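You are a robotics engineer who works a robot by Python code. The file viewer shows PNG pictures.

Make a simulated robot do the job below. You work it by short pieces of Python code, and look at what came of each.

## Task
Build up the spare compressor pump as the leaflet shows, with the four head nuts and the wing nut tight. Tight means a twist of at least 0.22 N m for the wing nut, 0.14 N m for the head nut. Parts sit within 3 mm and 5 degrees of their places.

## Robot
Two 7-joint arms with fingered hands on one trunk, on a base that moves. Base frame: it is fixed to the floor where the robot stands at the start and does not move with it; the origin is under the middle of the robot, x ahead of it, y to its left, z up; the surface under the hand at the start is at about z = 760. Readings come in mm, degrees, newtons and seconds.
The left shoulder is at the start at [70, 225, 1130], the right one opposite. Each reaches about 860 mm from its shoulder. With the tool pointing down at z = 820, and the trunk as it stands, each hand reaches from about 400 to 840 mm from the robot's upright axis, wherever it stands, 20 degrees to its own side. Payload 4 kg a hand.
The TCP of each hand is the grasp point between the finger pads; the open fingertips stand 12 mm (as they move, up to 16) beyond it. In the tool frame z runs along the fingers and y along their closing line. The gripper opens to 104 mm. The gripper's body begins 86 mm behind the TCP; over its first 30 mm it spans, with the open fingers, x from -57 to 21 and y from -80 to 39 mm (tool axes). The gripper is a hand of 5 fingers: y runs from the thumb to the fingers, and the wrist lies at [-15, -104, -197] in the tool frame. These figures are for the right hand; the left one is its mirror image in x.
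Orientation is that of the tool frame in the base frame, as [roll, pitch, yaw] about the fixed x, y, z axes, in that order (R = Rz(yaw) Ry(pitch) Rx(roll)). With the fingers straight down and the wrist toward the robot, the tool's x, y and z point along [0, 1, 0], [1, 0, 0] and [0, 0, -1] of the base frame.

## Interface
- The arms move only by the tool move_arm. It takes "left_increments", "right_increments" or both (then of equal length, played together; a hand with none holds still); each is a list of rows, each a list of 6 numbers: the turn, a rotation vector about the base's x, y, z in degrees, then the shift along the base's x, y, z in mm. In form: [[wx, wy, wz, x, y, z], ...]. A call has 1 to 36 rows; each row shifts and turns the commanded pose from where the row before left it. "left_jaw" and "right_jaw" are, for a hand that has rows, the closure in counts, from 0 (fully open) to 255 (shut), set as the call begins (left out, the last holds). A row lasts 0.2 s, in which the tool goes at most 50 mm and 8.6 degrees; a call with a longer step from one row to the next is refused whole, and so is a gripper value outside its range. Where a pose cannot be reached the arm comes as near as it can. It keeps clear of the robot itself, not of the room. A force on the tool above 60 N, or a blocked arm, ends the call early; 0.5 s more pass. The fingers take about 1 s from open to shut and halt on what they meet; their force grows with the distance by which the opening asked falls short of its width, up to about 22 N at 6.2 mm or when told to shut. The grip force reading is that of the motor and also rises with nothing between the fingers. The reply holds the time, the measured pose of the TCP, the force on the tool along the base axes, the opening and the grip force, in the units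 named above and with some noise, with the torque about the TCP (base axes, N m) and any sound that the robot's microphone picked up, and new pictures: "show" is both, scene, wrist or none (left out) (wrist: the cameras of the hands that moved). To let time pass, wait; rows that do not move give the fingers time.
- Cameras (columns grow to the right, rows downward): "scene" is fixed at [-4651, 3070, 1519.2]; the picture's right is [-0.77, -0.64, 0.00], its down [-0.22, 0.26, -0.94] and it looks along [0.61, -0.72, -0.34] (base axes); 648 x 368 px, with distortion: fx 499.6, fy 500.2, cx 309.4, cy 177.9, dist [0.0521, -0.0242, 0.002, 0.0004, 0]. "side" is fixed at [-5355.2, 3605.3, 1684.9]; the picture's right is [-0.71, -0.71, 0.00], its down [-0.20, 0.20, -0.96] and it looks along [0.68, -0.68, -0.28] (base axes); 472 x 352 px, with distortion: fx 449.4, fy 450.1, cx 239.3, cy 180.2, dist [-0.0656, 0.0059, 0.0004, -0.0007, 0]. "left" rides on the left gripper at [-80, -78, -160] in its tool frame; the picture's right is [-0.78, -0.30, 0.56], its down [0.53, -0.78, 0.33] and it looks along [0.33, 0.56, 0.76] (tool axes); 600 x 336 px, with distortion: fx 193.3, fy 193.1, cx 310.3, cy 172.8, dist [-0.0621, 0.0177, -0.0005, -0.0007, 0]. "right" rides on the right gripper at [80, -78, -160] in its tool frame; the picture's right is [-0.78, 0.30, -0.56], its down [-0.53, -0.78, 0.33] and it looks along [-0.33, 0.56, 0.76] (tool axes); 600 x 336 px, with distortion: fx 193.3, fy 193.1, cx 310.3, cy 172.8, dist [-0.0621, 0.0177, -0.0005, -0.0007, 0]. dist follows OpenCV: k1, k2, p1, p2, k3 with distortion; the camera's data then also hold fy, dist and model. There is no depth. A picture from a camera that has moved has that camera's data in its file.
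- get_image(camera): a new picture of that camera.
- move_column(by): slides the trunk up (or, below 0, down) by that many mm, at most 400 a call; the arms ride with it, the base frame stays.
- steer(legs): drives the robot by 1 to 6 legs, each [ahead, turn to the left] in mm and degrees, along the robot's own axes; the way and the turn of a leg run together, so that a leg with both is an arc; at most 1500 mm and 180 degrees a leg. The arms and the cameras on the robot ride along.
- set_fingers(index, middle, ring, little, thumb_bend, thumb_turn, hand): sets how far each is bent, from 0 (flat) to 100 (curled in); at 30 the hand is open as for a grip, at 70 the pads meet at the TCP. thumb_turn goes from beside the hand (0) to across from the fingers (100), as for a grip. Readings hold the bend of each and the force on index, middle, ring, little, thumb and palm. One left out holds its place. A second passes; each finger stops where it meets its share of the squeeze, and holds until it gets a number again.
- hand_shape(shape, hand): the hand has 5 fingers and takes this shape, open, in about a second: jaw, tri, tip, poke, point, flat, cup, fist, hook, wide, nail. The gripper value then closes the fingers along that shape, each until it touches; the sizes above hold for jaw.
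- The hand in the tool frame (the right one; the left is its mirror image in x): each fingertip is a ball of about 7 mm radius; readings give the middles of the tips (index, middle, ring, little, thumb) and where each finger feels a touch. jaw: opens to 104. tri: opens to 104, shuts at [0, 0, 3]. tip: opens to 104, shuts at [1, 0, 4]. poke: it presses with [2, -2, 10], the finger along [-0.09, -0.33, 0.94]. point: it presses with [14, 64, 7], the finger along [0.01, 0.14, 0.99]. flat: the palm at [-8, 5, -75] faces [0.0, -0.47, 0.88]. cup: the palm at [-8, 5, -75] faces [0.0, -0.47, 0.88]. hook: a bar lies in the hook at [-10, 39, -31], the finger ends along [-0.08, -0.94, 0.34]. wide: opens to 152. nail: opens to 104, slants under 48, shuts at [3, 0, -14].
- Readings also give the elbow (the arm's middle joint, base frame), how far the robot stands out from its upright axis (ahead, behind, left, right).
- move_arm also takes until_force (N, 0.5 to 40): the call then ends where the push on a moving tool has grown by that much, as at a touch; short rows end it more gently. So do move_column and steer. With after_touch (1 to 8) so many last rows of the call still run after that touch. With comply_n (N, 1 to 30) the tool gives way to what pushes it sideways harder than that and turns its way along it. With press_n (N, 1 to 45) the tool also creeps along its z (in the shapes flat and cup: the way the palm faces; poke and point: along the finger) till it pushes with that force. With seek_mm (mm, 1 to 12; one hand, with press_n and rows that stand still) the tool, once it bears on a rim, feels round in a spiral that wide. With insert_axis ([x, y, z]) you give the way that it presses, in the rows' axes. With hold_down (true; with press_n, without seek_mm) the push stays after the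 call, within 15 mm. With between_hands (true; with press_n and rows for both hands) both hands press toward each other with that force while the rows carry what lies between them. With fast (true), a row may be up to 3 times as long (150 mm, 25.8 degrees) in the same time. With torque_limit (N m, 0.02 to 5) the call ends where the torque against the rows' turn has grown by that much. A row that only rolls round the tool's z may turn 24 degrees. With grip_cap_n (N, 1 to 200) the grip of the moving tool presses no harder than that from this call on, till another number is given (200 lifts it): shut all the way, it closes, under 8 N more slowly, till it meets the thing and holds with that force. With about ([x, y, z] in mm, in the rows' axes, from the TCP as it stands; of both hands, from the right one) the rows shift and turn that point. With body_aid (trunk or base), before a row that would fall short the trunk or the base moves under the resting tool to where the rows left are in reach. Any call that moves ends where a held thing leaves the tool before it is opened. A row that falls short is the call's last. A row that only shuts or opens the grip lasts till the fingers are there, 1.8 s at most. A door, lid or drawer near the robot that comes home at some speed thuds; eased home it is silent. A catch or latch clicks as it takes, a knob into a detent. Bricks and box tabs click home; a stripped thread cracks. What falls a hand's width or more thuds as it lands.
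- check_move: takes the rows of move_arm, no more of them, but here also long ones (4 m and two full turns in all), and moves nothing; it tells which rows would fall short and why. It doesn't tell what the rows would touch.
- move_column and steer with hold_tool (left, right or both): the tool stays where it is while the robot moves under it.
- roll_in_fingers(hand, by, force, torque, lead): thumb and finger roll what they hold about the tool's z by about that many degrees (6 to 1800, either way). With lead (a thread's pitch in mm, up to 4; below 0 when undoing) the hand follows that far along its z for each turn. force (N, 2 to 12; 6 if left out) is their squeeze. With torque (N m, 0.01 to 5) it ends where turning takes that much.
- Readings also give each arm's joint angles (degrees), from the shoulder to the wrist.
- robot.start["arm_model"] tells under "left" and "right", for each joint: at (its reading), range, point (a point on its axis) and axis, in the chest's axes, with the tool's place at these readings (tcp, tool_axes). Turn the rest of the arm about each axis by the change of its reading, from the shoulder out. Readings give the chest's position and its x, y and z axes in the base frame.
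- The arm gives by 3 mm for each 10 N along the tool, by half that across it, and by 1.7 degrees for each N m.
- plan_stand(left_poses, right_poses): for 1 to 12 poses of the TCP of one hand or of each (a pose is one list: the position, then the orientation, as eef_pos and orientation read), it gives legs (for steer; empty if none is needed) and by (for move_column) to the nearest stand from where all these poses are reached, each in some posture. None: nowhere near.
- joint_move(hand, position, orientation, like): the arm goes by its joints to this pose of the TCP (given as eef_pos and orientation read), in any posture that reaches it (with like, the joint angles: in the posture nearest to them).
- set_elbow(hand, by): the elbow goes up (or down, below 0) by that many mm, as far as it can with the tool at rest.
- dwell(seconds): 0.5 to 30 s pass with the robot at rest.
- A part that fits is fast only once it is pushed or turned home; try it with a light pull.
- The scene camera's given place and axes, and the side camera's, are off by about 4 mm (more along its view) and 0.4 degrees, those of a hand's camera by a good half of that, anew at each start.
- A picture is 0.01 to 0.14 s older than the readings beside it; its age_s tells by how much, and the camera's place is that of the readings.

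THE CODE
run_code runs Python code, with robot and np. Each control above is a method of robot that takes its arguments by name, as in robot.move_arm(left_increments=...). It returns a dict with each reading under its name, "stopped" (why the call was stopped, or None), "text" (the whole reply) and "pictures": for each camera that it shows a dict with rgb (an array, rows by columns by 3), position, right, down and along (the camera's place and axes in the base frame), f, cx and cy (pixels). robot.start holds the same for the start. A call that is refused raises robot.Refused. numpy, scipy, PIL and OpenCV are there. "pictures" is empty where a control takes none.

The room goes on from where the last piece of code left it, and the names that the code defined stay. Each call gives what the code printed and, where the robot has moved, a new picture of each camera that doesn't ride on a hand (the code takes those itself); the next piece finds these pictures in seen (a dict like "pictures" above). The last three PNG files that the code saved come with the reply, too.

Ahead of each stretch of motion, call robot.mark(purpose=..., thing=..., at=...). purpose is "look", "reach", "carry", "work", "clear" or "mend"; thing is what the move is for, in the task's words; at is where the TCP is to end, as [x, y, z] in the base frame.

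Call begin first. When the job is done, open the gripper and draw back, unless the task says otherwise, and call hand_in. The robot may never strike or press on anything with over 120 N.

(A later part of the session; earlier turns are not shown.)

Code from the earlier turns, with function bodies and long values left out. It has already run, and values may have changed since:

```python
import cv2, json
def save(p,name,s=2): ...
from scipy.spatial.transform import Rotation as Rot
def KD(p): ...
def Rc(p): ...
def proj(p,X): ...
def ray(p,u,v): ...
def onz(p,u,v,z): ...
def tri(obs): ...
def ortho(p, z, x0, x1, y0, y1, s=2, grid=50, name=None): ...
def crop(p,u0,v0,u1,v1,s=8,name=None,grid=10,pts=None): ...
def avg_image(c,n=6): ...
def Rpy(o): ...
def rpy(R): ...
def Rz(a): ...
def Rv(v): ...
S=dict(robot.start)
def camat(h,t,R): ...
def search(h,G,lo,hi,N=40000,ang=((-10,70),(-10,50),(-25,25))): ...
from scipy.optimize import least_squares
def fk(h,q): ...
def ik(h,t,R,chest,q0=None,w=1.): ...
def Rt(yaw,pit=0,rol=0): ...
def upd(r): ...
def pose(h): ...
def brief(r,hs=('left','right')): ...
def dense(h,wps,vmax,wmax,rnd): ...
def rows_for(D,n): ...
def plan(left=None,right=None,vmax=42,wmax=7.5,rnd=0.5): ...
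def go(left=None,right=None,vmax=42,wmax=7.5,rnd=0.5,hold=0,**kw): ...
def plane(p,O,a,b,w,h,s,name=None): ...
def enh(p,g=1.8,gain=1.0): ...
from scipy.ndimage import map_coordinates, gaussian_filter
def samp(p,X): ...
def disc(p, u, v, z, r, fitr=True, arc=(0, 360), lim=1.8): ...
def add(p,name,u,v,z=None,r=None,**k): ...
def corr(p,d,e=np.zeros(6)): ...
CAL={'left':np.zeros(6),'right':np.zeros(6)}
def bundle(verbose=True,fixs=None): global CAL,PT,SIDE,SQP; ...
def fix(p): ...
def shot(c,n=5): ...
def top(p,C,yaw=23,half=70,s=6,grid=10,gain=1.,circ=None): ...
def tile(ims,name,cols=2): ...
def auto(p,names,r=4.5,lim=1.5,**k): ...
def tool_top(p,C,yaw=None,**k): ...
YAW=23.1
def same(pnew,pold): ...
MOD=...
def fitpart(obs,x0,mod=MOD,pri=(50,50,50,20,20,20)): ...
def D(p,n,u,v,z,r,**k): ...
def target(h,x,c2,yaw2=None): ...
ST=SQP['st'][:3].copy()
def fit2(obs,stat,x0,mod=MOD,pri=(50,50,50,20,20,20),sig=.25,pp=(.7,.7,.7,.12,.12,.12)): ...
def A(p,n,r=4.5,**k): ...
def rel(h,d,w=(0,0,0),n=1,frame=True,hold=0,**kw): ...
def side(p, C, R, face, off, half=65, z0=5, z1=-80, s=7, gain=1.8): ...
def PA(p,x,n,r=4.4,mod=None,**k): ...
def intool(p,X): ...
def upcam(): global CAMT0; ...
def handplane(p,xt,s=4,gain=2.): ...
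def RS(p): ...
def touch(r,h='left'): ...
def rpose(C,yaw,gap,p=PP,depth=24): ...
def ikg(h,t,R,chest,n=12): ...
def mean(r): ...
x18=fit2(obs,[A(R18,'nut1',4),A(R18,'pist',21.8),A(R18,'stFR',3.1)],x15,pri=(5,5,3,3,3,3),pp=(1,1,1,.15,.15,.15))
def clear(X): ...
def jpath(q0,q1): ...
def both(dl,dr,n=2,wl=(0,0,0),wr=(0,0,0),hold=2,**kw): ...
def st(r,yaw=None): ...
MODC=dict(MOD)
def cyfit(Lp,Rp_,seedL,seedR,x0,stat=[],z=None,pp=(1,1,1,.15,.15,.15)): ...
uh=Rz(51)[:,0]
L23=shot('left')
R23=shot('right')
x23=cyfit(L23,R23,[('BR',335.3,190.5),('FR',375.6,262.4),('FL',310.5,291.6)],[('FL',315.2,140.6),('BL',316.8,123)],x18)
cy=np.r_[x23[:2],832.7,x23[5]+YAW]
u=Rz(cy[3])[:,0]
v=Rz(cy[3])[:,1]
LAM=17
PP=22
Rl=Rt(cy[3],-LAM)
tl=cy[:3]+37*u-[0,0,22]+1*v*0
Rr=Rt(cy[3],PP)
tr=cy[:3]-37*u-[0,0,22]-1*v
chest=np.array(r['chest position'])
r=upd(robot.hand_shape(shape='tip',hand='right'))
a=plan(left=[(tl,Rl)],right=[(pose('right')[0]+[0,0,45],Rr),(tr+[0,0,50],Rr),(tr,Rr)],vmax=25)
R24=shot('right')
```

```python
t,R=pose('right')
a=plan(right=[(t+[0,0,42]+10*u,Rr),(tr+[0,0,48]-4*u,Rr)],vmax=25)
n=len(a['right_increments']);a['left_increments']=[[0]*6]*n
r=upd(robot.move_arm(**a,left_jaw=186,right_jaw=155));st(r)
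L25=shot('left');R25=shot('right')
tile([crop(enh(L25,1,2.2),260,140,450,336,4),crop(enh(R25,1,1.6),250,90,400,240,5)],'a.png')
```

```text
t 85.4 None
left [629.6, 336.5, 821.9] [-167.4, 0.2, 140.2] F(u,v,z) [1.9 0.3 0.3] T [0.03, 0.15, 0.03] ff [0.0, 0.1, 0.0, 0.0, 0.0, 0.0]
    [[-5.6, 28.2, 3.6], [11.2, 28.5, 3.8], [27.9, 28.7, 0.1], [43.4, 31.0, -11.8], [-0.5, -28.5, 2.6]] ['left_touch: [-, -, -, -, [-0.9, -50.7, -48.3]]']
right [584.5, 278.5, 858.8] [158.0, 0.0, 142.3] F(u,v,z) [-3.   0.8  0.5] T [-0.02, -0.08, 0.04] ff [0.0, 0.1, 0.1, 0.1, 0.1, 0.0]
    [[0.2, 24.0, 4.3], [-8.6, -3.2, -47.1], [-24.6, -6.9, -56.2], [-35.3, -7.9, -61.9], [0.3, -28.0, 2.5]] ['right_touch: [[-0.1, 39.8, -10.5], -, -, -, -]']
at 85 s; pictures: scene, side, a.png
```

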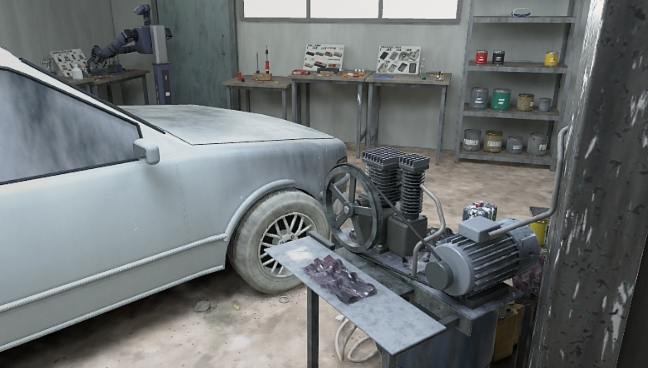

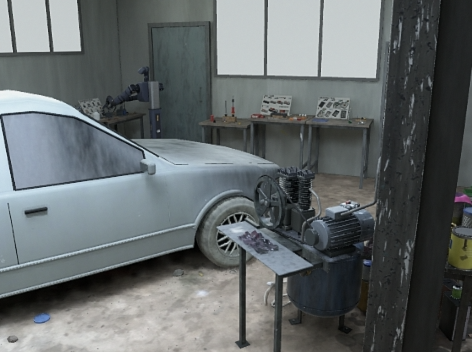

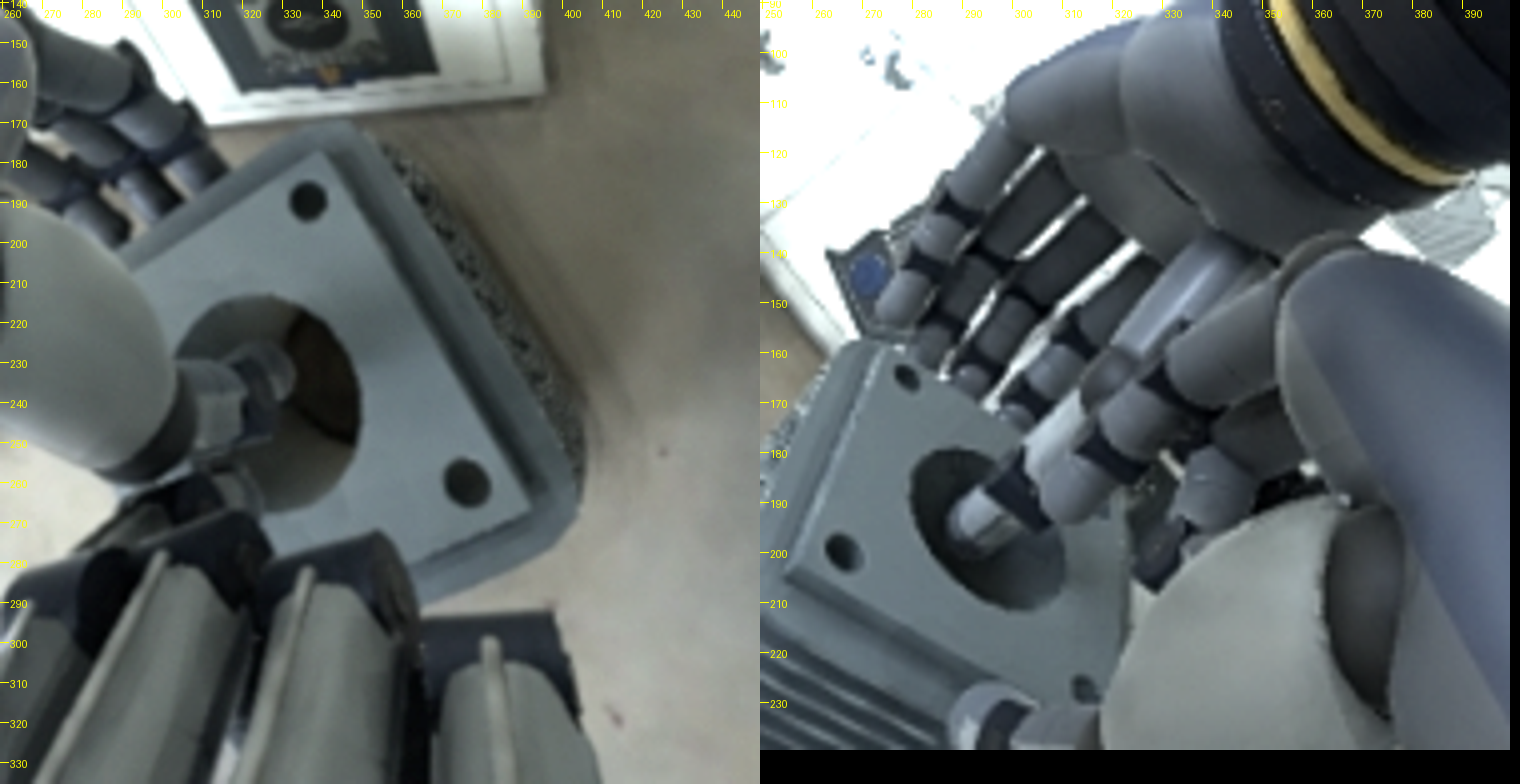

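```python
def cyfit2(Lp,Rp_,seedL,seedR,x0,stat=[],pri=(20,20,20,10,10,10),pp=(1,1,1,.15,.15,.15),lim=1.5):
    z=x0[2]
    obs=[D(p,n,u_,v_,z,23.7 if n=='C' else 4.5,lim=lim) for p,sd in((Lp,seedL),(Rp_,seedR)) for n,u_,v_ in sd]
    x=fit2(obs,stat,x0,mod=MODC,pri=pri,pp=pp);Rp=Rz(YAW)@Rv(x[3:]);out={}
    for p in(Lp,Rp_):
        o_,tt,RR=intool(p,x[:3]);out[p['hand']]=Rp.T@(tt-x[:3]);print(p['hand'],'tcp in part',Rp.T@(tt-x[:3]),'hand rpy in part',rpy(Rp.T@RR))
    print('part rpy',rpy(Rp),'bottom z',[float((x[:3]+Rp@[a,b,-70])[2].round(1)) for a in(-42,42) for b in(-42,42)]);return x,out
x25,o25=cyfit2(L25,R25,[('BR',336.5,189.6),('FR',376.2,260.2)],[('FL',266.3,199.6),('BL',278.8,164.6),('FR',314,227)],np.r_[x23[:2],832.7,0,0,x23[5]],pri=(3,3,.6,.2,.2,2))
cy=np.r_[x25[:3],x25[5]+YAW];u=Rz(cy[3])[:,0];v=Rz(cy[3])[:,1]
dl=Rz(cy[3])@(np.array([36,0,-22])-o25['left']);wl=Rot.from_matrix(Rt(cy[3],-LAM)@pose('left')[1].T).as_rotvec(degrees=True);print(dl,wl)
r=both(dl,-3*u,n=3,wl=wl,hold=0,left_jaw=196)
r=upd(robot.move_arm(left_increments=[[0]*6]*2,left_jaw=255));st(r)
```

```text
BR 336.54 189.83 4.49
FR 376.21 260.39 4.58
FL 266.35 200.07 4.58
BL 278.96 165.04 4.25
FR 314.54 227.53 4.02
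pose [607.21 311.13 832.79  -0.08  -0.02  28.76] sd [0.81 0.79 0.5  0.18 0.19 0.23] 
cams [-0.19 -0.01  0.27 -0.   -0.03 -0.03  0.06  0.37 -0.12 -0.06 -0.01  0.05]
lBR(-0.1,0.1) lFR(0.0,-0.1) rFL(0.1,-0.2) rBL(-0.1,0.0) rFR(-0.1,0.2)
rel to studs (f,l,z) [  79.36  191.48 -146.19] yaw err 28.73
left tcp in part [34.8 -0.5 -9.8] hand rpy in part [-167.5   -0.    88.5]
right tcp in part [-38.9  -1.2  25.5] hand rpy in part [158.    0.   90.5]
part rpy [-0.1 -0.  51.9] bottom z [762.9, 762.7, 762.9, 762.7]
[  0.4   1.3 -12.2] [-3.3  2.9  1.6]
t 87.2 None
left [629.3, 337.9, 798.2] [-163.1, 0.1, 142.1] F(u,v,z) [3.2 0.2 0.1] T [0.02, -0.02, 0.03] ff [1.2, 1.5, 0.0, 0.1, 0.0, 0.0]
    [[-6.7, 25.0, 4.2], [10.9, 23.9, 3.4], [28.1, 25.3, 0.3], [41.9, 26.4, -11.6], [-0.3, -26.6, 3.1]] ['left_touch: [[-7.1, 19.0, 5.3], [10.5, 20.2, 5.9], -, -, -]']
right [582.7, 276.9, 858.2] [158.0, 0.0, 142.2] F(u,v,z) [ 0.4 -0.6 -0.2] T [-0.01, -0.02, 0.0] ff [0.0, 0.0, 0.1, 0.0, 0.1, 0.0]
    [[-0.3, 27.5, 4.2], [-8.6, -3.2, -47.1], [-24.6, -6.9, -56.2], [-35.3, -7.9, -61.9], [0.3, -28.0, 2.5]] []
t 88.9 None
left [629.7, 338.5, 797.2] [-163.3, 0.2, 142.0] F(u,v,z) [2.4 0.1 0.3] T [0.01, -0.19, -0.09] ff [10.2, 6.3, 2.9, 0.3, 18.3, 0.0]
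    [[-6.1, 23.2, 3.6], [10.9, 23.9, 3.4], [27.1, 23.4, -0.3], [42.1, 21.2, -12.1], [-0.2, -14.9, 2.1]] ['left_touch: [[-6.5, 19.8, 5.4], [11.1, 20.3, 5.2], [27.4, 19.4, 0.7], -, [-0.1, -10.1, 1.1]]']
right [582.6, 276.8, 858.3] [158.0, 0.0, 142.2] F(u,v,z) [-0.1 -0.1  0.1] T [0.01, -0.02, 0.0] ff [0.0, 0.0, 0.1, 0.0, 0.0, 0.0]
    [[-0.3, 27.5, 4.2], [-8.6, -3.2, -47.1], [-24.6, -6.9, -56.2], [-35.3, -7.9, -61.9], [0.3, -28.0, 2.5]] []
at 89 s; pictures: scene, side
```

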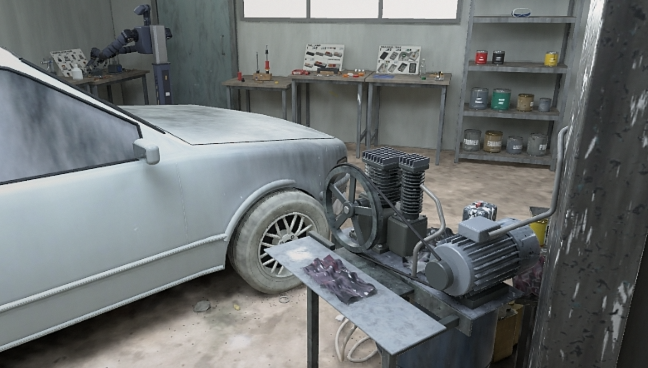

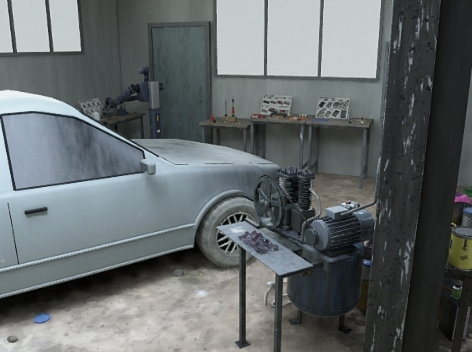

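```python
rows=[np.r_[0,0,0,3.5*u+1*v+[0,0,-3]].tolist()]+[[0,0,0,0,0,-5]]*8
r=upd(robot.move_arm(right_increments=rows,until_force=4));st(r)
L26=shot('left');R26=shot('right')
tile([crop(enh(L26,1,2.2),260,140,450,336,4),crop(enh(R26,1,1.6),250,90,400,240,5)],'a.png')
```

```text
t 91.1 None
left [629.9, 338.6, 797.2] [-163.3, 0.3, 141.9] F(u,v,z) [ 1.6 -1.1  0.7] T [-0.05, -0.19, -0.13] ff [9.9, 6.2, 2.8, 0.6, 18.6, 0.1]
    [[-5.0, 24.8, 4.1], [10.1, 23.0, 3.9], [26.9, 22.4, 0.2], [42.1, 20.1, -12.1], [-0.2, -14.9, 2.1]] ['left_touch: [[-5.5, 20.1, 4.9], [12.0, 20.0, 5.3], [27.4, 18.4, 0.8], [42.1, 14.4, -10.6], [0.3, -9.9, 1.2]]']
right [581.5, 280.3, 815.4] [158.0, 0.0, 142.2] F(u,v,z) [-0.  -0.6  0.2] T [-0.02, -0.01, 0.04] ff [0.1, 0.0, 0.0, 0.0, 0.0, 0.0]
    [[-0.3, 27.5, 4.2], [-8.6, -3.2, -47.1], [-24.6, -6.9, -56.2], [-35.3, -7.9, -61.9], [0.3, -28.0, 2.5]] []
at 91 s; pictures: scene, side, a.png
```

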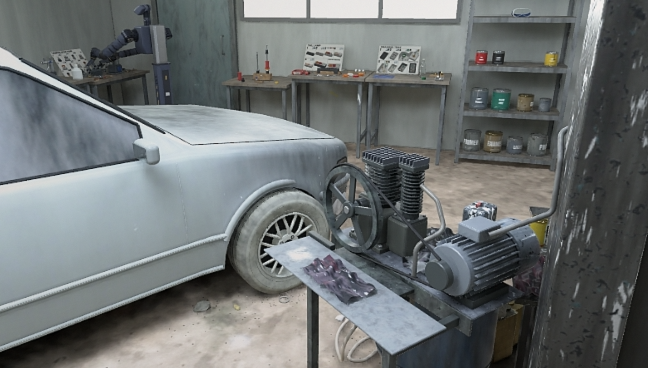

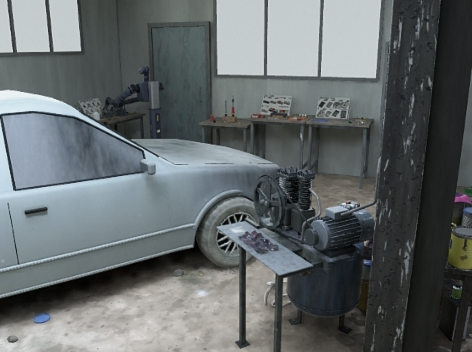

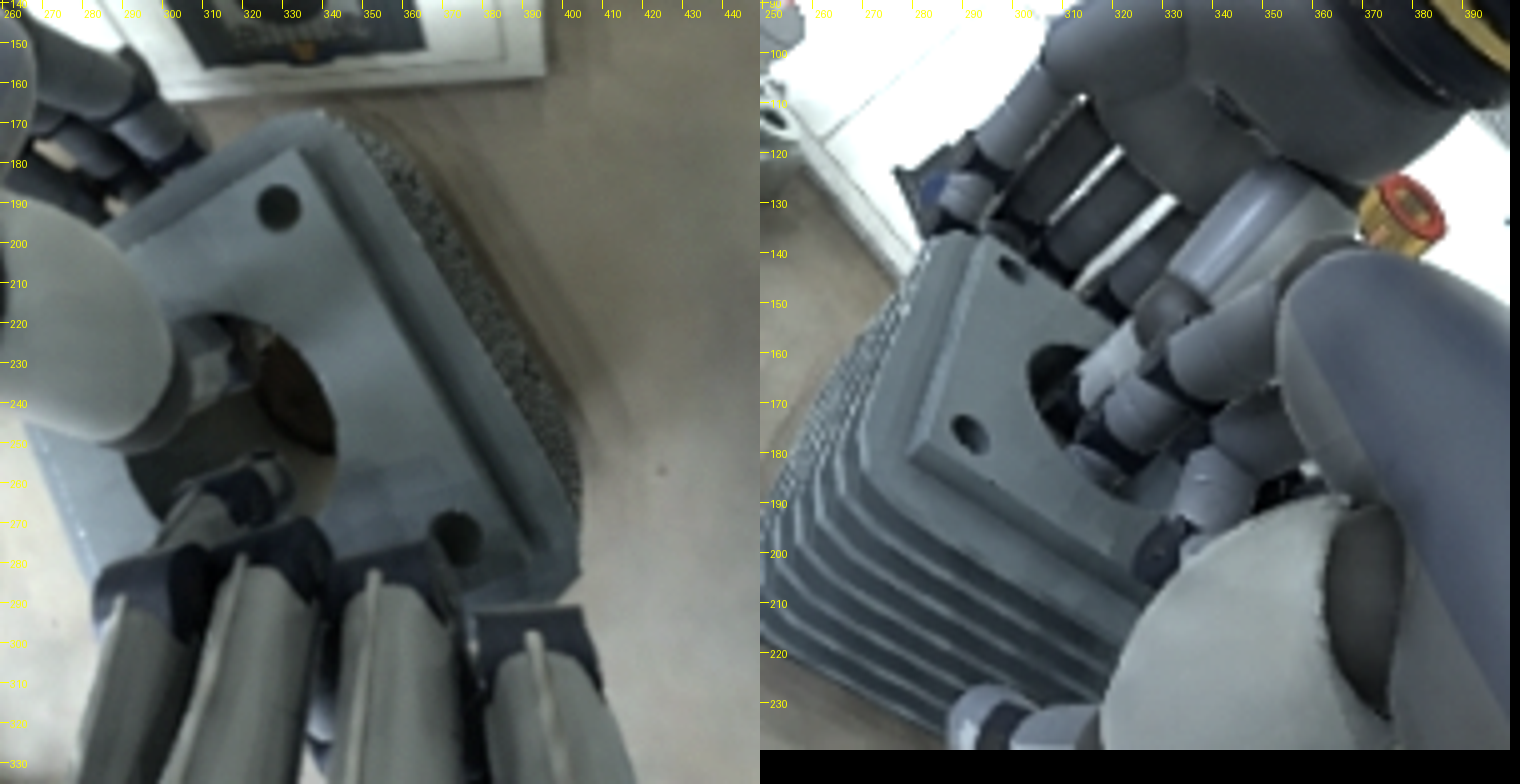

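```python
r=upd(robot.move_arm(right_increments=[[0,0,0,0,0,-2.5]]*2,until_force=2.5));print(r['stopped'],r['right_eef_pos'],touch(r,'right'))
r=upd(robot.move_arm(right_increments=[[0]*6]*3,right_jaw=255,grip_cap_n=200));st(r);print(r['right_grip_force'],r['left_grip_force'])
L26=shot('left');R26=shot('right')
tile([crop(enh(L26,1,2.2),260,140,450,336,4),crop(enh(R26,1,1.6),230,100,380,250,5)],'a.png')
```

```text
None [582.5, 279.1, 809.8] []
t 94.8 None
left [629.9, 338.6, 797.1] [-163.3, 0.3, 141.9] F(u,v,z) [0.9 0.2 0. ] T [-0.04, -0.18, -0.16] ff [10.2, 6.3, 2.7, 0.2, 18.9, 0.0]
    [[-6.1, 24.3, 4.2], [10.1, 23.0, 3.9], [26.9, 22.4, 0.2], [41.7, 21.3, -11.6], [-0.2, -14.9, 2.1]] ['left_touch: [[-5.5, 19.4, 5.1], [11.1, 20.3, 4.8], [26.6, 19.3, 0.8], -, [-0.4, -10.3, 0.7]]']
right [582.1, 279.4, 809.4] [158.6, -0.1, 142.1] F(u,v,z) [ 0.2 -1.   0. ] T [-0.0, 0.28, 0.01] ff [21.5, 0.0, 0.0, 0.0, 21.9, 0.0]
    [[3.3, 21.3, 4.1], [-8.9, -2.1, -58.2], [-25.1, -5.5, -65.4], [-37.0, -5.8, -71.8], [0.7, -17.5, 1.9]] ['right_touch: [[3.8, 17.3, 2.6], -, -, -, [0.9, -13.5, 4.0]]']
22.0 21.4
at 95 s; pictures: scene, side, a.png
```

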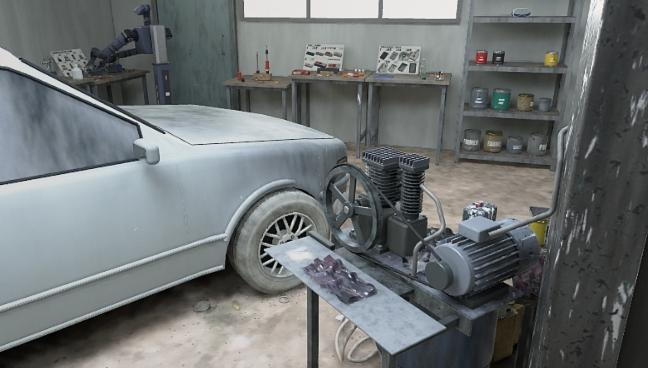

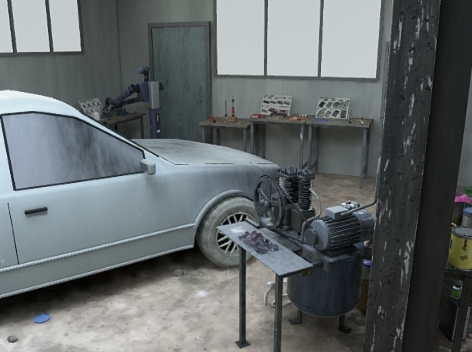

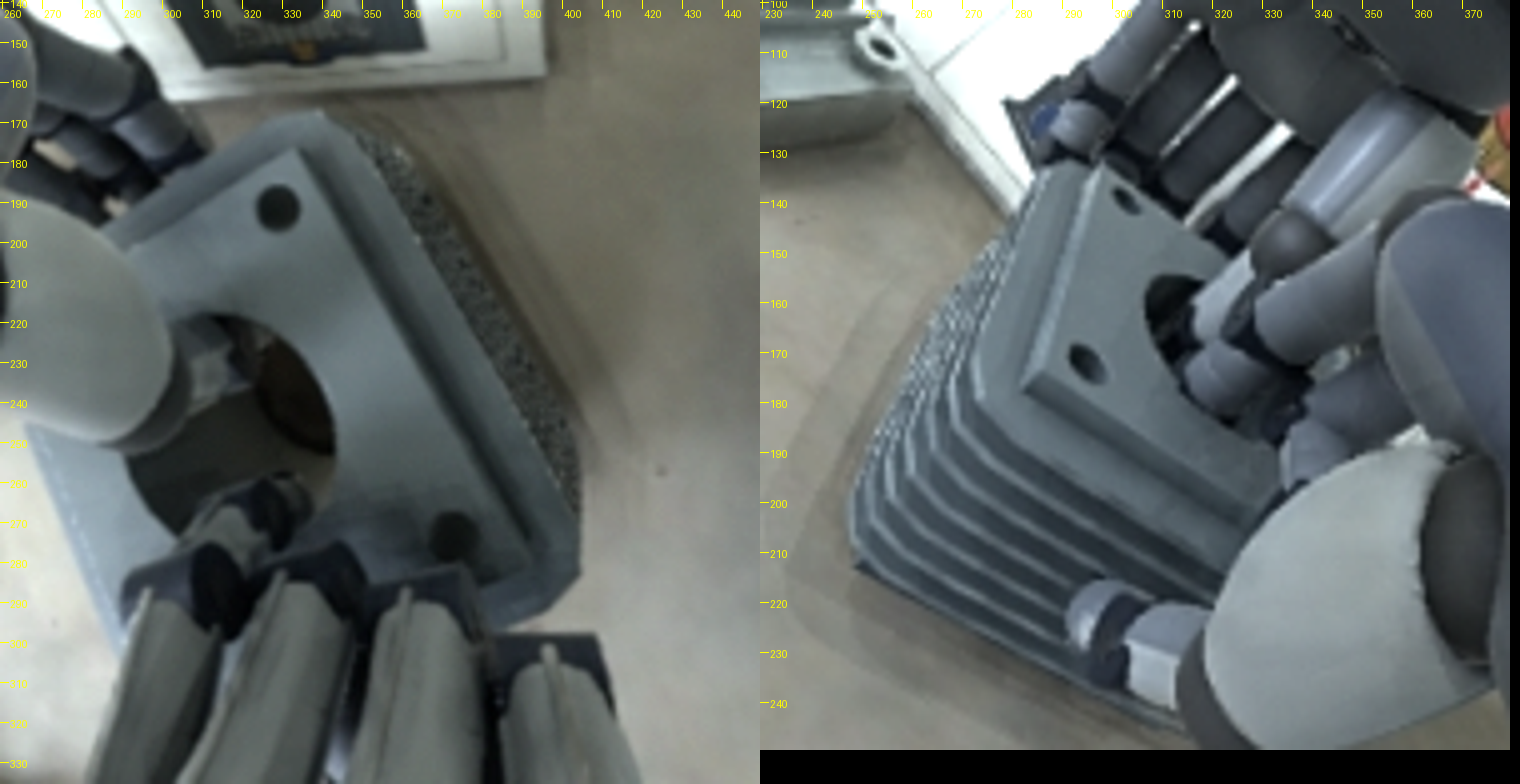

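```python
x26,o26=cyfit2(L26,R26,[('BR',329.1,191.2),('FR',372.8,273.6)],[('FL',295,172.3),('BL',302.8,139.4)],x25,pri=(1,1,.4,.1,.1,.4))
robot.mark(purpose='carry',thing='cylinder',at=[643,118,892])
r=upd(robot.move_column(by=18));st(r)
L27=shot('left');R27=shot('right')
tile([crop(enh(L27,1,2.2),260,140,450,336,4),crop(enh(R27,1,1.6),230,100,380,250,5)],'a.png')
```

```text
BR 329.01 191.61 4.53
FR 372.98 273.92 4.44
FL 295.0 172.34 4.46
BL 302.79 139.79 4.33
pose [607.72 310.33 832.65  -0.07  -0.03  28.52] sd [0.66 0.64 0.36 0.1  0.1  0.2 ] 
cams [-1.48  0.1  -0.71 -0.02 -0.08  0.01 -0.17  0.27  0.17 -0.04 -0.04 -0.02]
lBR(-0.1,-0.1) lFR(0.0,0.1) rFL(0.1,-0.0) rBL(-0.1,0.1)
rel to studs (f,l,z) [  79.52  190.54 -146.34] yaw err 28.49
left tcp in part [ 35.5   0.8 -35.3] hand rpy in part [-163.2   -0.    90.4]
right tcp in part [-39.4   0.  -23.7] hand rpy in part [158.5   0.1  90.6]
part rpy [-0.1 -0.  51.6] bottom z [762.7, 762.6, 762.7, 762.6]
t 95.7 None
left [630.4, 336.9, 811.9] [-162.9, -0.1, 141.7] F(u,v,z) [-3.1  0.  -9.4] T [0.07, -0.19, -0.15] ff [7.9, 5.4, 3.2, 0.3, 20.2, 0.0]
    [[-6.1, 22.6, 4.3], [10.1, 23.0, 3.9], [26.9, 22.4, 0.2], [41.7, 21.3, -11.6], [-0.6, -15.4, 1.8]] ['left_touch: [[-6.5, 19.0, 5.2], [12.0, 18.4, 5.5], [27.8, 17.9, 1.4], -, [-0.9, -11.7, 0.7]]']
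right [582.7, 279.6, 825.7] [158.9, -0.1, 142.5] F(u,v,z) [  3.1   1.1 -12.9] T [-0.04, 0.38, 0.16] ff [23.0, 0.0, 0.0, 0.1, 19.2, 0.0]
    [[0.7, 19.7, 4.0], [-8.9, -2.1, -58.2], [-26.2, -4.4, -66.4], [-36.9, -5.0, -71.1], [1.8, -17.3, 3.5]] ['right_touch: [[-0.2, 16.9, 2.9], -, -, -, [1.0, -13.3, 4.6]]']
at 96 s; pictures: scene, side, a.png
```

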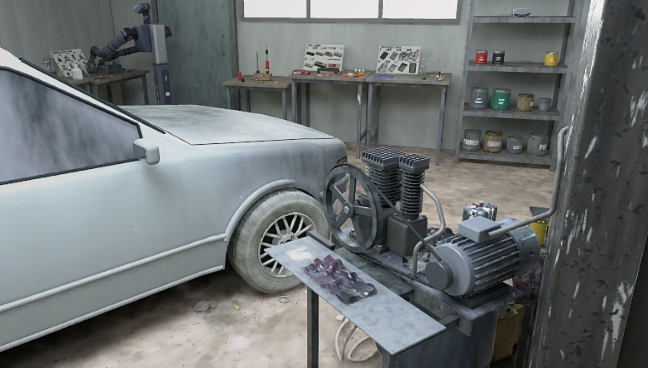

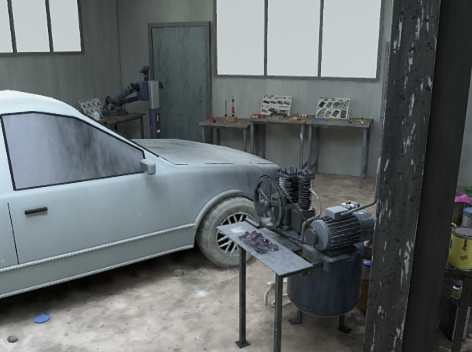

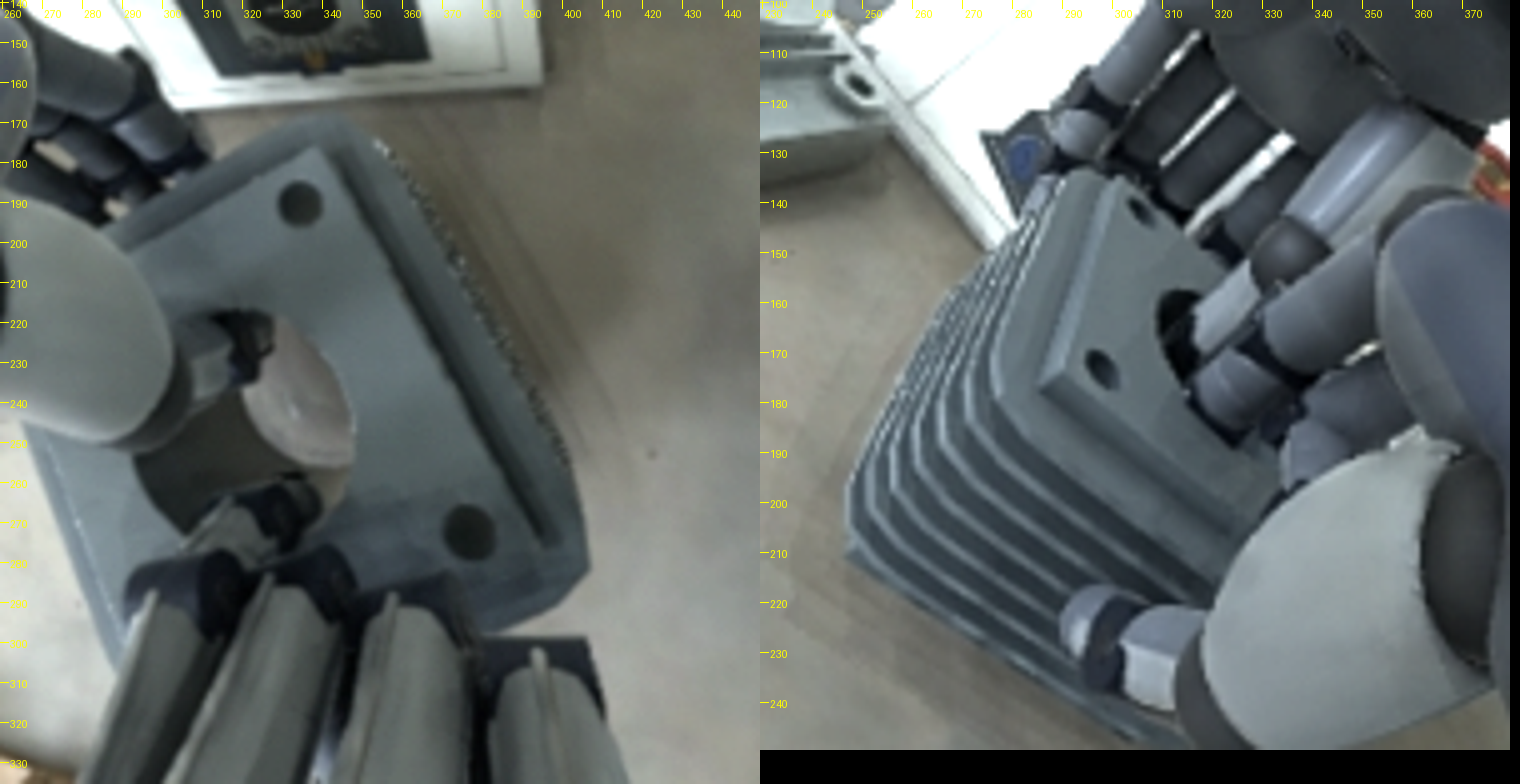

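```python
MODC['kFL']=[-42,42,-70]
def discn(p,X,Rp,r,lim=2.5):
    # refine centre of a circle lying in the part's own plane
    q=dict(p);q.pop('sp',None) if 'sp' not in p else None
    M=Rc(p)@Rp;q['position']=Rp.T@(p['position']-X);q['right'],q['down'],q['along']=M
    uv=proj(q,np.zeros(3));a,b,rr=disc(q,uv[0],uv[1],0,r,lim=lim);p['sp']=q['sp'];return a,b,rr
def track(Lp,Rp_,x0,nl,nr,stat=[],seeds=None,pri=(20,20,20,10,10,10),pp=(1,1,1,.15,.15,.15),extra=[],mod=None,lim=2.,quiet=False):
    mod=MODC if mod is None else mod
    x=np.array(x0,float)
    if seeds: x=fit2(seeds,stat,x,mod=mod,pri=pri,pp=pp)
    Rp=Rz(YAW)@Rv(x[3:]);obs=[]
    for p,ns in((Lp,nl),(Rp_,nr)):
        for n in ns:
            a,b,rr=discn(p,x[:3]+Rp@mod[n],Rp,23.7 if n=='C' else 4.5,lim);obs.append((p,n,a,b));print(p['hand'][0]+n,round(a,2),round(b,2),round(rr,2),end='; ')
    print();x=fit2(obs+extra,stat,x,mod=mod,pri=pri,pp=pp);Rp=Rz(YAW)@Rv(x[3:])
    for p in(Lp,Rp_):
        if p is None: continue
        o_,tt,RR=intool(p,x[:3]);print(p['hand'],'tcp in part',Rp.T@(tt-x[:3]),'hand rpy in part',rpy(Rp.T@RR))
    print('part rpy',rpy(Rp),'bottom z',[float((x[:3]+Rp@[a,b,-70])[2].round(1)) for a in(-42,42) for b in(-42,42)]);return x
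sd=[(L27,'BR',334.5,190),(L27,'FR',376.5,272.5),(R27,'FL',298,173.3),(R27,'BL',305.7,141.3),(L27,'cBR',338.8,176),(R27,'cFL',285.7,176)]
x27=track(L27,R27,x26+[0,0,15,0,0,0],['BR','FR'],['FL','BL'],seeds=sd,extra=sd[4:])
r=upd(robot.dwell(seconds=0.6));st(r)
L28=shot('left');R28=shot('right')
x28=track(L28,R28,x27,['BR','FR'],['FL','BL'],lim=3)
```

```text
pose [611.55 308.87 844.85   3.42  -0.84  26.67] sd [0.98 0.87 0.92 1.41 0.54 0.22] 
cams [-1.16  0.14 -0.45 -0.02 -0.07 -0.04  0.05  1.13  0.52 -0.15  0.02  0.04]
lBR(-0.1,0.7) lFR(0.1,-0.0) rFL(-1.2,0.6) rBL(0.1,0.2) lcBR(0.0,-0.5) rcFL(0.4,-1.1)
rel to studs (f,l,z) [  82.47  187.69 -134.14] yaw err 26.64
lBR 334.51 190.57 4.52; lFR 376.83 272.77 4.8; rFL 296.05 173.64 6.27; rBL 305.55 141.78 3.99; 
pose [611.56 308.64 844.73   3.05  -0.92  26.78] sd [0.98 0.87 0.91 1.38 0.51 0.21] 
cams [-1.09  0.08 -0.35 -0.01 -0.07 -0.03  0.08  1.07  0.41 -0.14  0.01  0.04]
lBR(-0.1,0.5) lFR(0.0,-0.0) rFL(-0.4,0.7) rBL(0.1,0.1) lcBR(0.0,-0.4) rcFL(0.3,-0.8)
rel to studs (f,l,z) [  82.39  187.48 -134.26] yaw err 26.75
left tcp in part [ 34.9   2.7 -34.6] hand rpy in part [-161.3    2.6   92.1]
right tcp in part [-40.3   1.2 -19.2] hand rpy in part [160.7   2.7  92.6]
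part rpy [ 2.7 -1.6 49.8] bottom z [771.7, 775.7, 774.0, 778.0]
t 96.3 None
left [631.3, 339.5, 812.9] [-163.0, 0.0, 141.9] F(u,v,z) [ -2.1   0.3 -10.3] T [0.04, -0.2, -0.12] ff [8.3, 5.6, 3.2, 0.3, 19.7, 0.0]
    [[-6.1, 22.6, 4.3], [10.1, 23.0, 3.9], [26.9, 22.4, 0.2], [41.7, 21.3, -11.6], [-0.4, -15.0, 2.1]] ['left_touch: [[-6.4, 18.7, 5.1], [12.6, 18.8, 5.2], [26.6, 18.2, 1.9], [41.9, 15.2, -10.2], [-0.6, -11.2, 0.9]]']
right [584.4, 279.1, 826.4] [158.9, -0.1, 142.3] F(u,v,z) [  2.4  -0.2 -13.2] T [-0.06, 0.35, 0.14] ff [22.1, 0.0, 0.0, 0.0, 19.3, 0.1]
    [[0.8, 19.9, 3.6], [-8.9, -2.1, -58.2], [-26.2, -4.4, -66.4], [-36.9, -5.0, -71.1], [1.8, -17.3, 3.5]] ['right_touch: [[1.6, 17.0, 2.9], -, -, -, [2.2, -14.2, 4.8]]']
lBR 334.46 190.92 4.56; lFR 376.94 272.75 4.82; rFL 295.16 174.66 4.57; rBL 304.99 141.16 3.89; 
pose [611.03 309.12 847.33   2.21  -1.4   26.98] sd [0.99 0.87 0.92 1.59 0.64 0.25] 
cams [-0.3   0.69  0.09 -0.06 -0.04 -0.08  0.53  0.09  0.54 -0.09  0.08  0.04]
lBR(-0.2,0.1) lFR(0.1,-0.1) rFL(-0.1,-0.2) rBL(0.2,0.4)
rel to studs (f,l,z) [  82.09  188.13 -131.66] yaw err 26.95
left tcp in part [ 34.9   3.3 -34.2] hand rpy in part [-161.2    1.5   91.9]
right tcp in part [-40.6   1.1 -19.5] hand rpy in part [160.7   1.9  92.4]
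part rpy [ 1.8 -1.9 50.1] bottom z [774.7, 777.4, 777.4, 780.1]
at 96 s; pictures: scene, side
```

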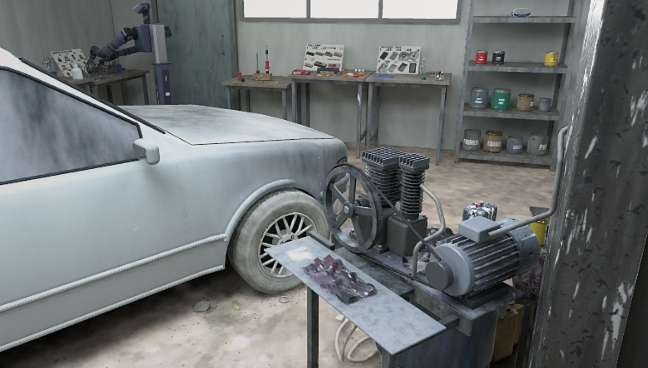

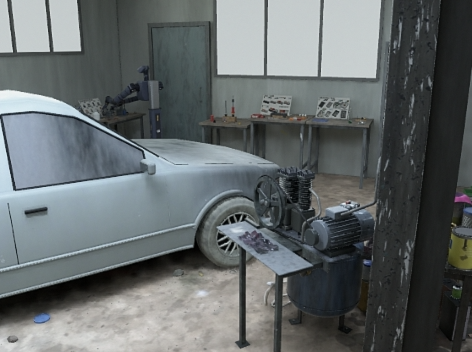

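```python
def norm_img(p,s=0.0):
    g=np.log(np.asarray(p['rgb']).astype(float).mean(2)+12)
    if s: g=gaussian_filter(g,s)
    h=g-gaussian_filter(g,3+s);return h/np.sqrt(gaussian_filter(h*h,4+s)+.02**2)
def polymask(pl):
    m=np.zeros((336,600),np.uint8)
    for q in pl: cv2.fillPoly(m,[np.array(q,np.int32)],1)
    return m
def cyl_hit(p,x,uv):
    # intersect pixel rays with the cylinder's two boxes; returns part-frame points
    Rp=Rz(YAW)@Rv(x[3:]);o=Rp.T@(p['position']-x[:3]);K,Dd=KD(p)
    q=cv2.undistortPointsIter(uv.reshape(-1,1,2).astype(float),K,Dd,None,None,(3,50,1e-8))[:,0]
    d=np.c_[q,np.ones(len(q))]@Rc(p)@Rp;best=np.full(len(d),np.inf)
    for lo,hi in [([-42,-42,-70],[42,42,0]),([-50,-41,-60],[50,41,-8]),([-41,-50,-60],[41,50,-8]),([-47,-47,-60],[47,47,-8])]:
        t1=(np.array(lo)-o)/d;t2=(np.array(hi)-o)/d;tn=np.minimum(t1,t2).max(1);tf=np.maximum(t1,t2).min(1)
        best=np.where((tn<tf)&(tn<best),tn,best)
    ok=np.isfinite(best);return o+d[ok]*best[ok,None],ok
def template(p,x,polys,hit=cyl_hit):
    m=polymask(polys);vv,uu=np.nonzero(m);uv=np.c_[uu,vv];X,ok=hit(p,x,uv);uv=uv[ok]
    keep=np.hypot(X[:,0],X[:,1])>22.5;X=X[keep];uv=uv[keep]
    return dict(X=X,val={s:norm_img(p,s)[uv[:,1],uv[:,0]] for s in(0,1.2)})
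def photo(items,x0,stat=[],pp=(1,1,1,.15,.15,.15),levels=(1.2,0),wt=.25,pri=(30,30,30,15,15,15),sig=.3):
    pics=[p for p,T in items];z=np.r_[x0,np.zeros(6*len(pics))];x0=np.array(x0,float)
    for s in levels:
        ims=[norm_img(p,s) for p in pics]
        def f(z):
            Rp=Rz(YAW)@Rv(z[3:6]);r=[];rs=[]
            for i,(p,T) in enumerate(items):
                c=corr(p,CAL[p['hand']],z[6+6*i:12+6*i]);uv=proj(c,z[:3]+T['X']@Rp.T)
                e=map_coordinates(ims[i],[uv[:,1],uv[:,0]],order=1,mode='nearest')-T['val'][s];r.append(wt*np.sign(e)*np.sqrt(np.log1p((e/.5)**2)))
                for o in stat:
                    if o[0] is p: e=(proj(c,PT[o[1]] if isinstance(o[1],str) else o[1])-o[2:])/sig;rs.append(np.sign(e)*np.sqrt(2*1.5**2*(np.sqrt(1+(e/1.5)**2)-1)))
            return np.concatenate(r+rs+[(z[:6]-x0)/pri,z[6:]/np.tile(pp,len(pics))])
        def J(z):
            f0=f(z);return np.stack([(f(z+h*np.eye(len(z))[k])-f(z-h*np.eye(len(z))[k]))/(2*h) for k,h in enumerate(np.tile([.1,.1,.1,.04,.04,.04],len(z)//6))],1)
        o=least_squares(f,z,jac=J,max_nfev=40);z=o.x
    sd=np.sqrt(np.diag(np.linalg.inv(o.jac.T@o.jac)));Rp=Rz(YAW)@Rv(z[3:6]);k=0
    for i,(p,T) in enumerate(items):
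        c=corr(p,CAL[p['hand']],z[6+6*i:12+6*i])
        for kk in ['position','right','down','along']: p[kk]=c[kk]
        uv=proj(p,z[:3]+T['X']@Rp.T);val=map_coordinates(ims[i],[uv[:,1],uv[:,0]],order=1)
        o_,tt,RR=intool(p,z[:3]);print(p['hand'],'ncc %.2f'%np.corrcoef(val,T['val'][0])[0,1],'tcp in part',Rp.T@(tt-z[:3]),'rpy in part',rpy(Rp.T@RR),'cam corr',z[6+6*i:12+6*i].round(2).tolist())
    print(' '.join('%s%s(%.1f,%.1f)'%(o[0]['hand'][0],o[1] if isinstance(o[1],str) else '',*(proj(o[0],PT[o[1]] if isinstance(o[1],str) else o[1])-o[2:])) for o in stat))
    with np.printoptions(precision=2): print('pose',z[:6],'sd',sd[:6],'rpy',rpy(Rp))
    return z[:6]
TL=template(L26,x26,[[(298,203),(312,180),(338,165),(352,172),(404,250),(402,282),(385,288),(360,268),(345,255),(345,232),(325,212)]])
TR=template(R26,x26,[[(286,133),(298,131),(312,146),(305,156),(304,170),(312,184),(328,196),(318,212),(296,212),(287,220),(286,232),(247,214),(248,198),(262,163)]])
print(len(TL['X']),len(TR['X']))
x27=photo([(L27,TL),(R27,TR)],x27);x28=photo([(L28,TL),(R28,TR)],x27)
def cyl_pts(x):
    Rp=Rz(YAW)@Rv(x[3:]);s=np.linspace(-1,1,9);P_=[]
    for h,z,l in[(42,0,42),(50,-8,41),(50,-60,41),(42,-70,42)]:
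        for k in range(4): P_+= [Rz(90*k)@[h,l*a,z] for a in s]
    P_+=[np.array(MOD[n])+4.6*np.array([np.cos(a),np.sin(a),0]) for n in['BR','BL','FR','FL'] for a in np.arange(0,6.2,.8)]
    return x[:3]+np.array(P_)@Rp.T
tile([crop(enh(L28,1,2.2),260,140,450,336,4,pts=cyl_pts(x28)),crop(enh(R28,1,1.6),230,100,380,250,5,pts=cyl_pts(x28))],'a.png')
```

```text
5821 4372
left ncc 0.67 tcp in part [ 36.    2.1 -34.3] rpy in part [-164.2    4.4   91.8] cam corr [-0.59, 0.16, -0.04, -0.04, -0.07, 0.04]
right ncc 0.90 tcp in part [-39.1   1.5 -21.4] rpy in part [157.6   4.7  92.4] cam corr [0.37, 0.43, 0.29, -0.03, 0.1, -0.04]

pose [612.45 308.48 845.72   4.08   2.47  26.92] sd [0.66 0.62 0.53 0.18 0.18 0.14] rpy [ 4.51  1.43 50.09]
left ncc 0.69 tcp in part [ 36.    2.1 -33.5] rpy in part [-163.8    3.9   91.6] cam corr [0.09, 0.9, 0.11, -0.12, -0.07, 0.03]
right ncc 0.91 tcp in part [-39.    0.8 -21.5] rpy in part [158.    4.4  92.3] cam corr [0.6, -0.37, 0.59, 0.04, 0.11, -0.06]

pose [611.25 308.99 848.03   3.91   1.83  27.1 ] sd [0.68 0.63 0.56 0.18 0.18 0.14] rpy [ 4.19  0.85 50.24]
at 96 s; pictures: a.png
```

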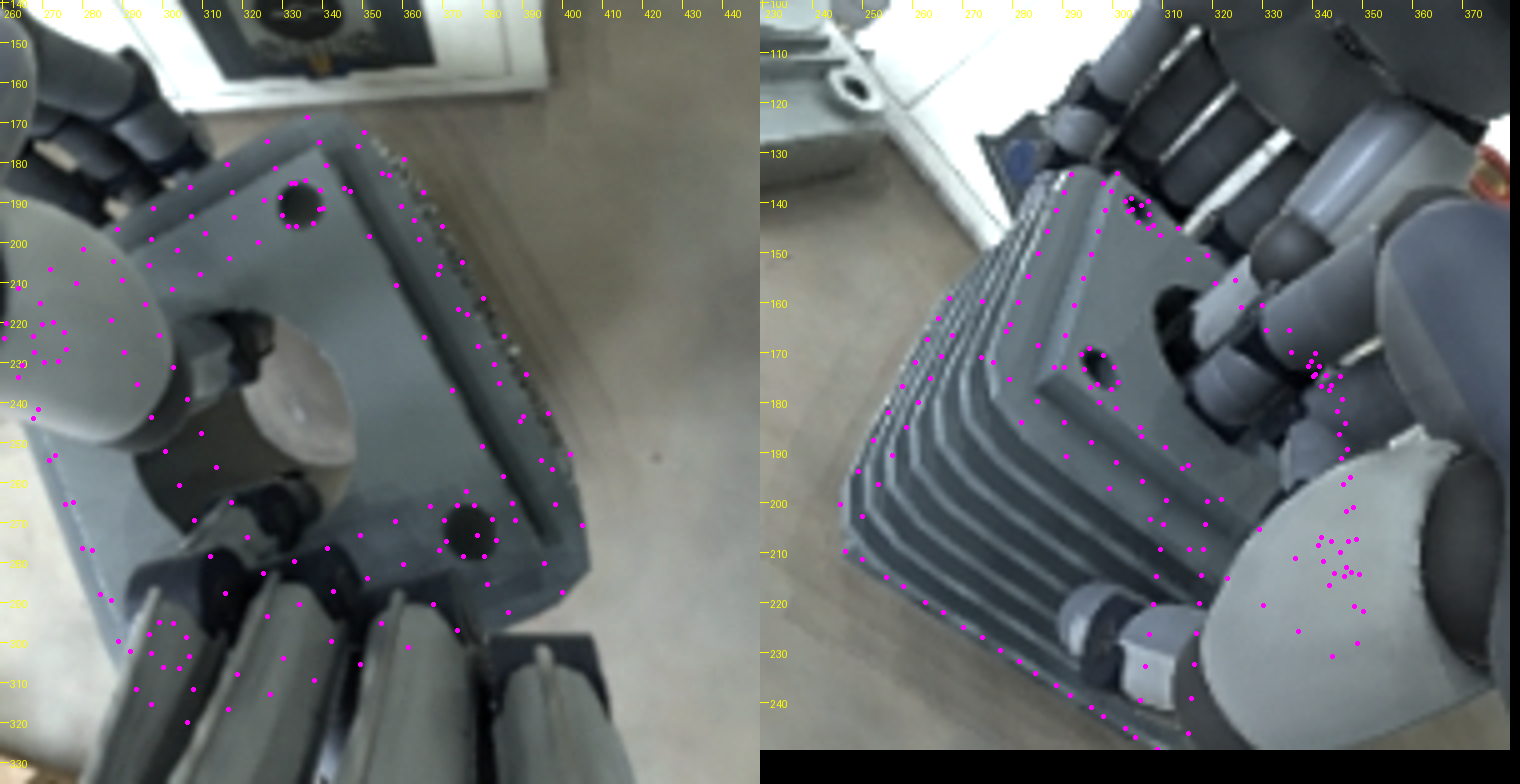

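```python
r=upd(robot.move_column(by=218));st(r);chest=np.array(r['chest position']);print(chest)
L29=shot('left');R29=shot('right')
x29=photo([(L29,TL),(R29,TR)],x28+[0,0,218,0,0,0])
save(L29,'a.png');save(R29,'b.png')
```

```text
t 99.5 None
left [631.2, 341.2, 1029.3] [-163.0, 0.0, 141.9] F(u,v,z) [-2.6  0.7 -9.9] T [0.04, -0.21, -0.11] ff [7.9, 5.0, 3.2, 0.6, 19.8, 0.0]
    [[-6.1, 22.6, 4.3], [10.1, 23.0, 3.9], [26.9, 22.4, 0.2], [41.7, 19.8, -11.9], [-0.7, -15.7, 2.1]] ['left_touch: [[-5.6, 17.6, 5.3], [11.1, 19.4, 5.1], [27.7, 18.3, 0.7], [42.7, 14.9, -9.9], [-1.1, -11.1, 0.9]]']
right [585.5, 281.2, 1043.4] [158.9, -0.2, 142.3] F(u,v,z) [  3.9  -0.9 -13.1] T [-0.07, 0.35, 0.12] ff [22.5, 0.1, 0.0, 0.0, 18.9, 0.0]
    [[0.8, 19.9, 3.6], [-8.9, -2.1, -58.2], [-26.2, -4.4, -66.4], [-36.9, -5.0, -71.1], [1.8, -17.3, 3.5]] ['right_touch: [[1.1, 16.6, 3.0], -, -, -, [2.0, -14.2, 5.1]]']
[   4.7    3.2 1420.5]
left ncc 0.60 tcp in part [ 36.    1.7 -33. ] rpy in part [-163.8    5.3   91.9] cam corr [-1.34, -0.27, 0.65, 0.03, -0.01, 0.01]
right ncc 0.87 tcp in part [-39.7   1.1 -20.2] rpy in part [158.2   5.3  92.2] cam corr [0.76, 1.25, -0.45, -0.09, 0.05, 0.07]

pose [ 613.    309.88 1062.83    5.13    2.09   26.88] sd [0.69 0.65 0.6  0.21 0.22 0.15] rpy [ 5.43  0.83 50.04]
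at 99 s; pictures: scene, side, a.png, b.png
```

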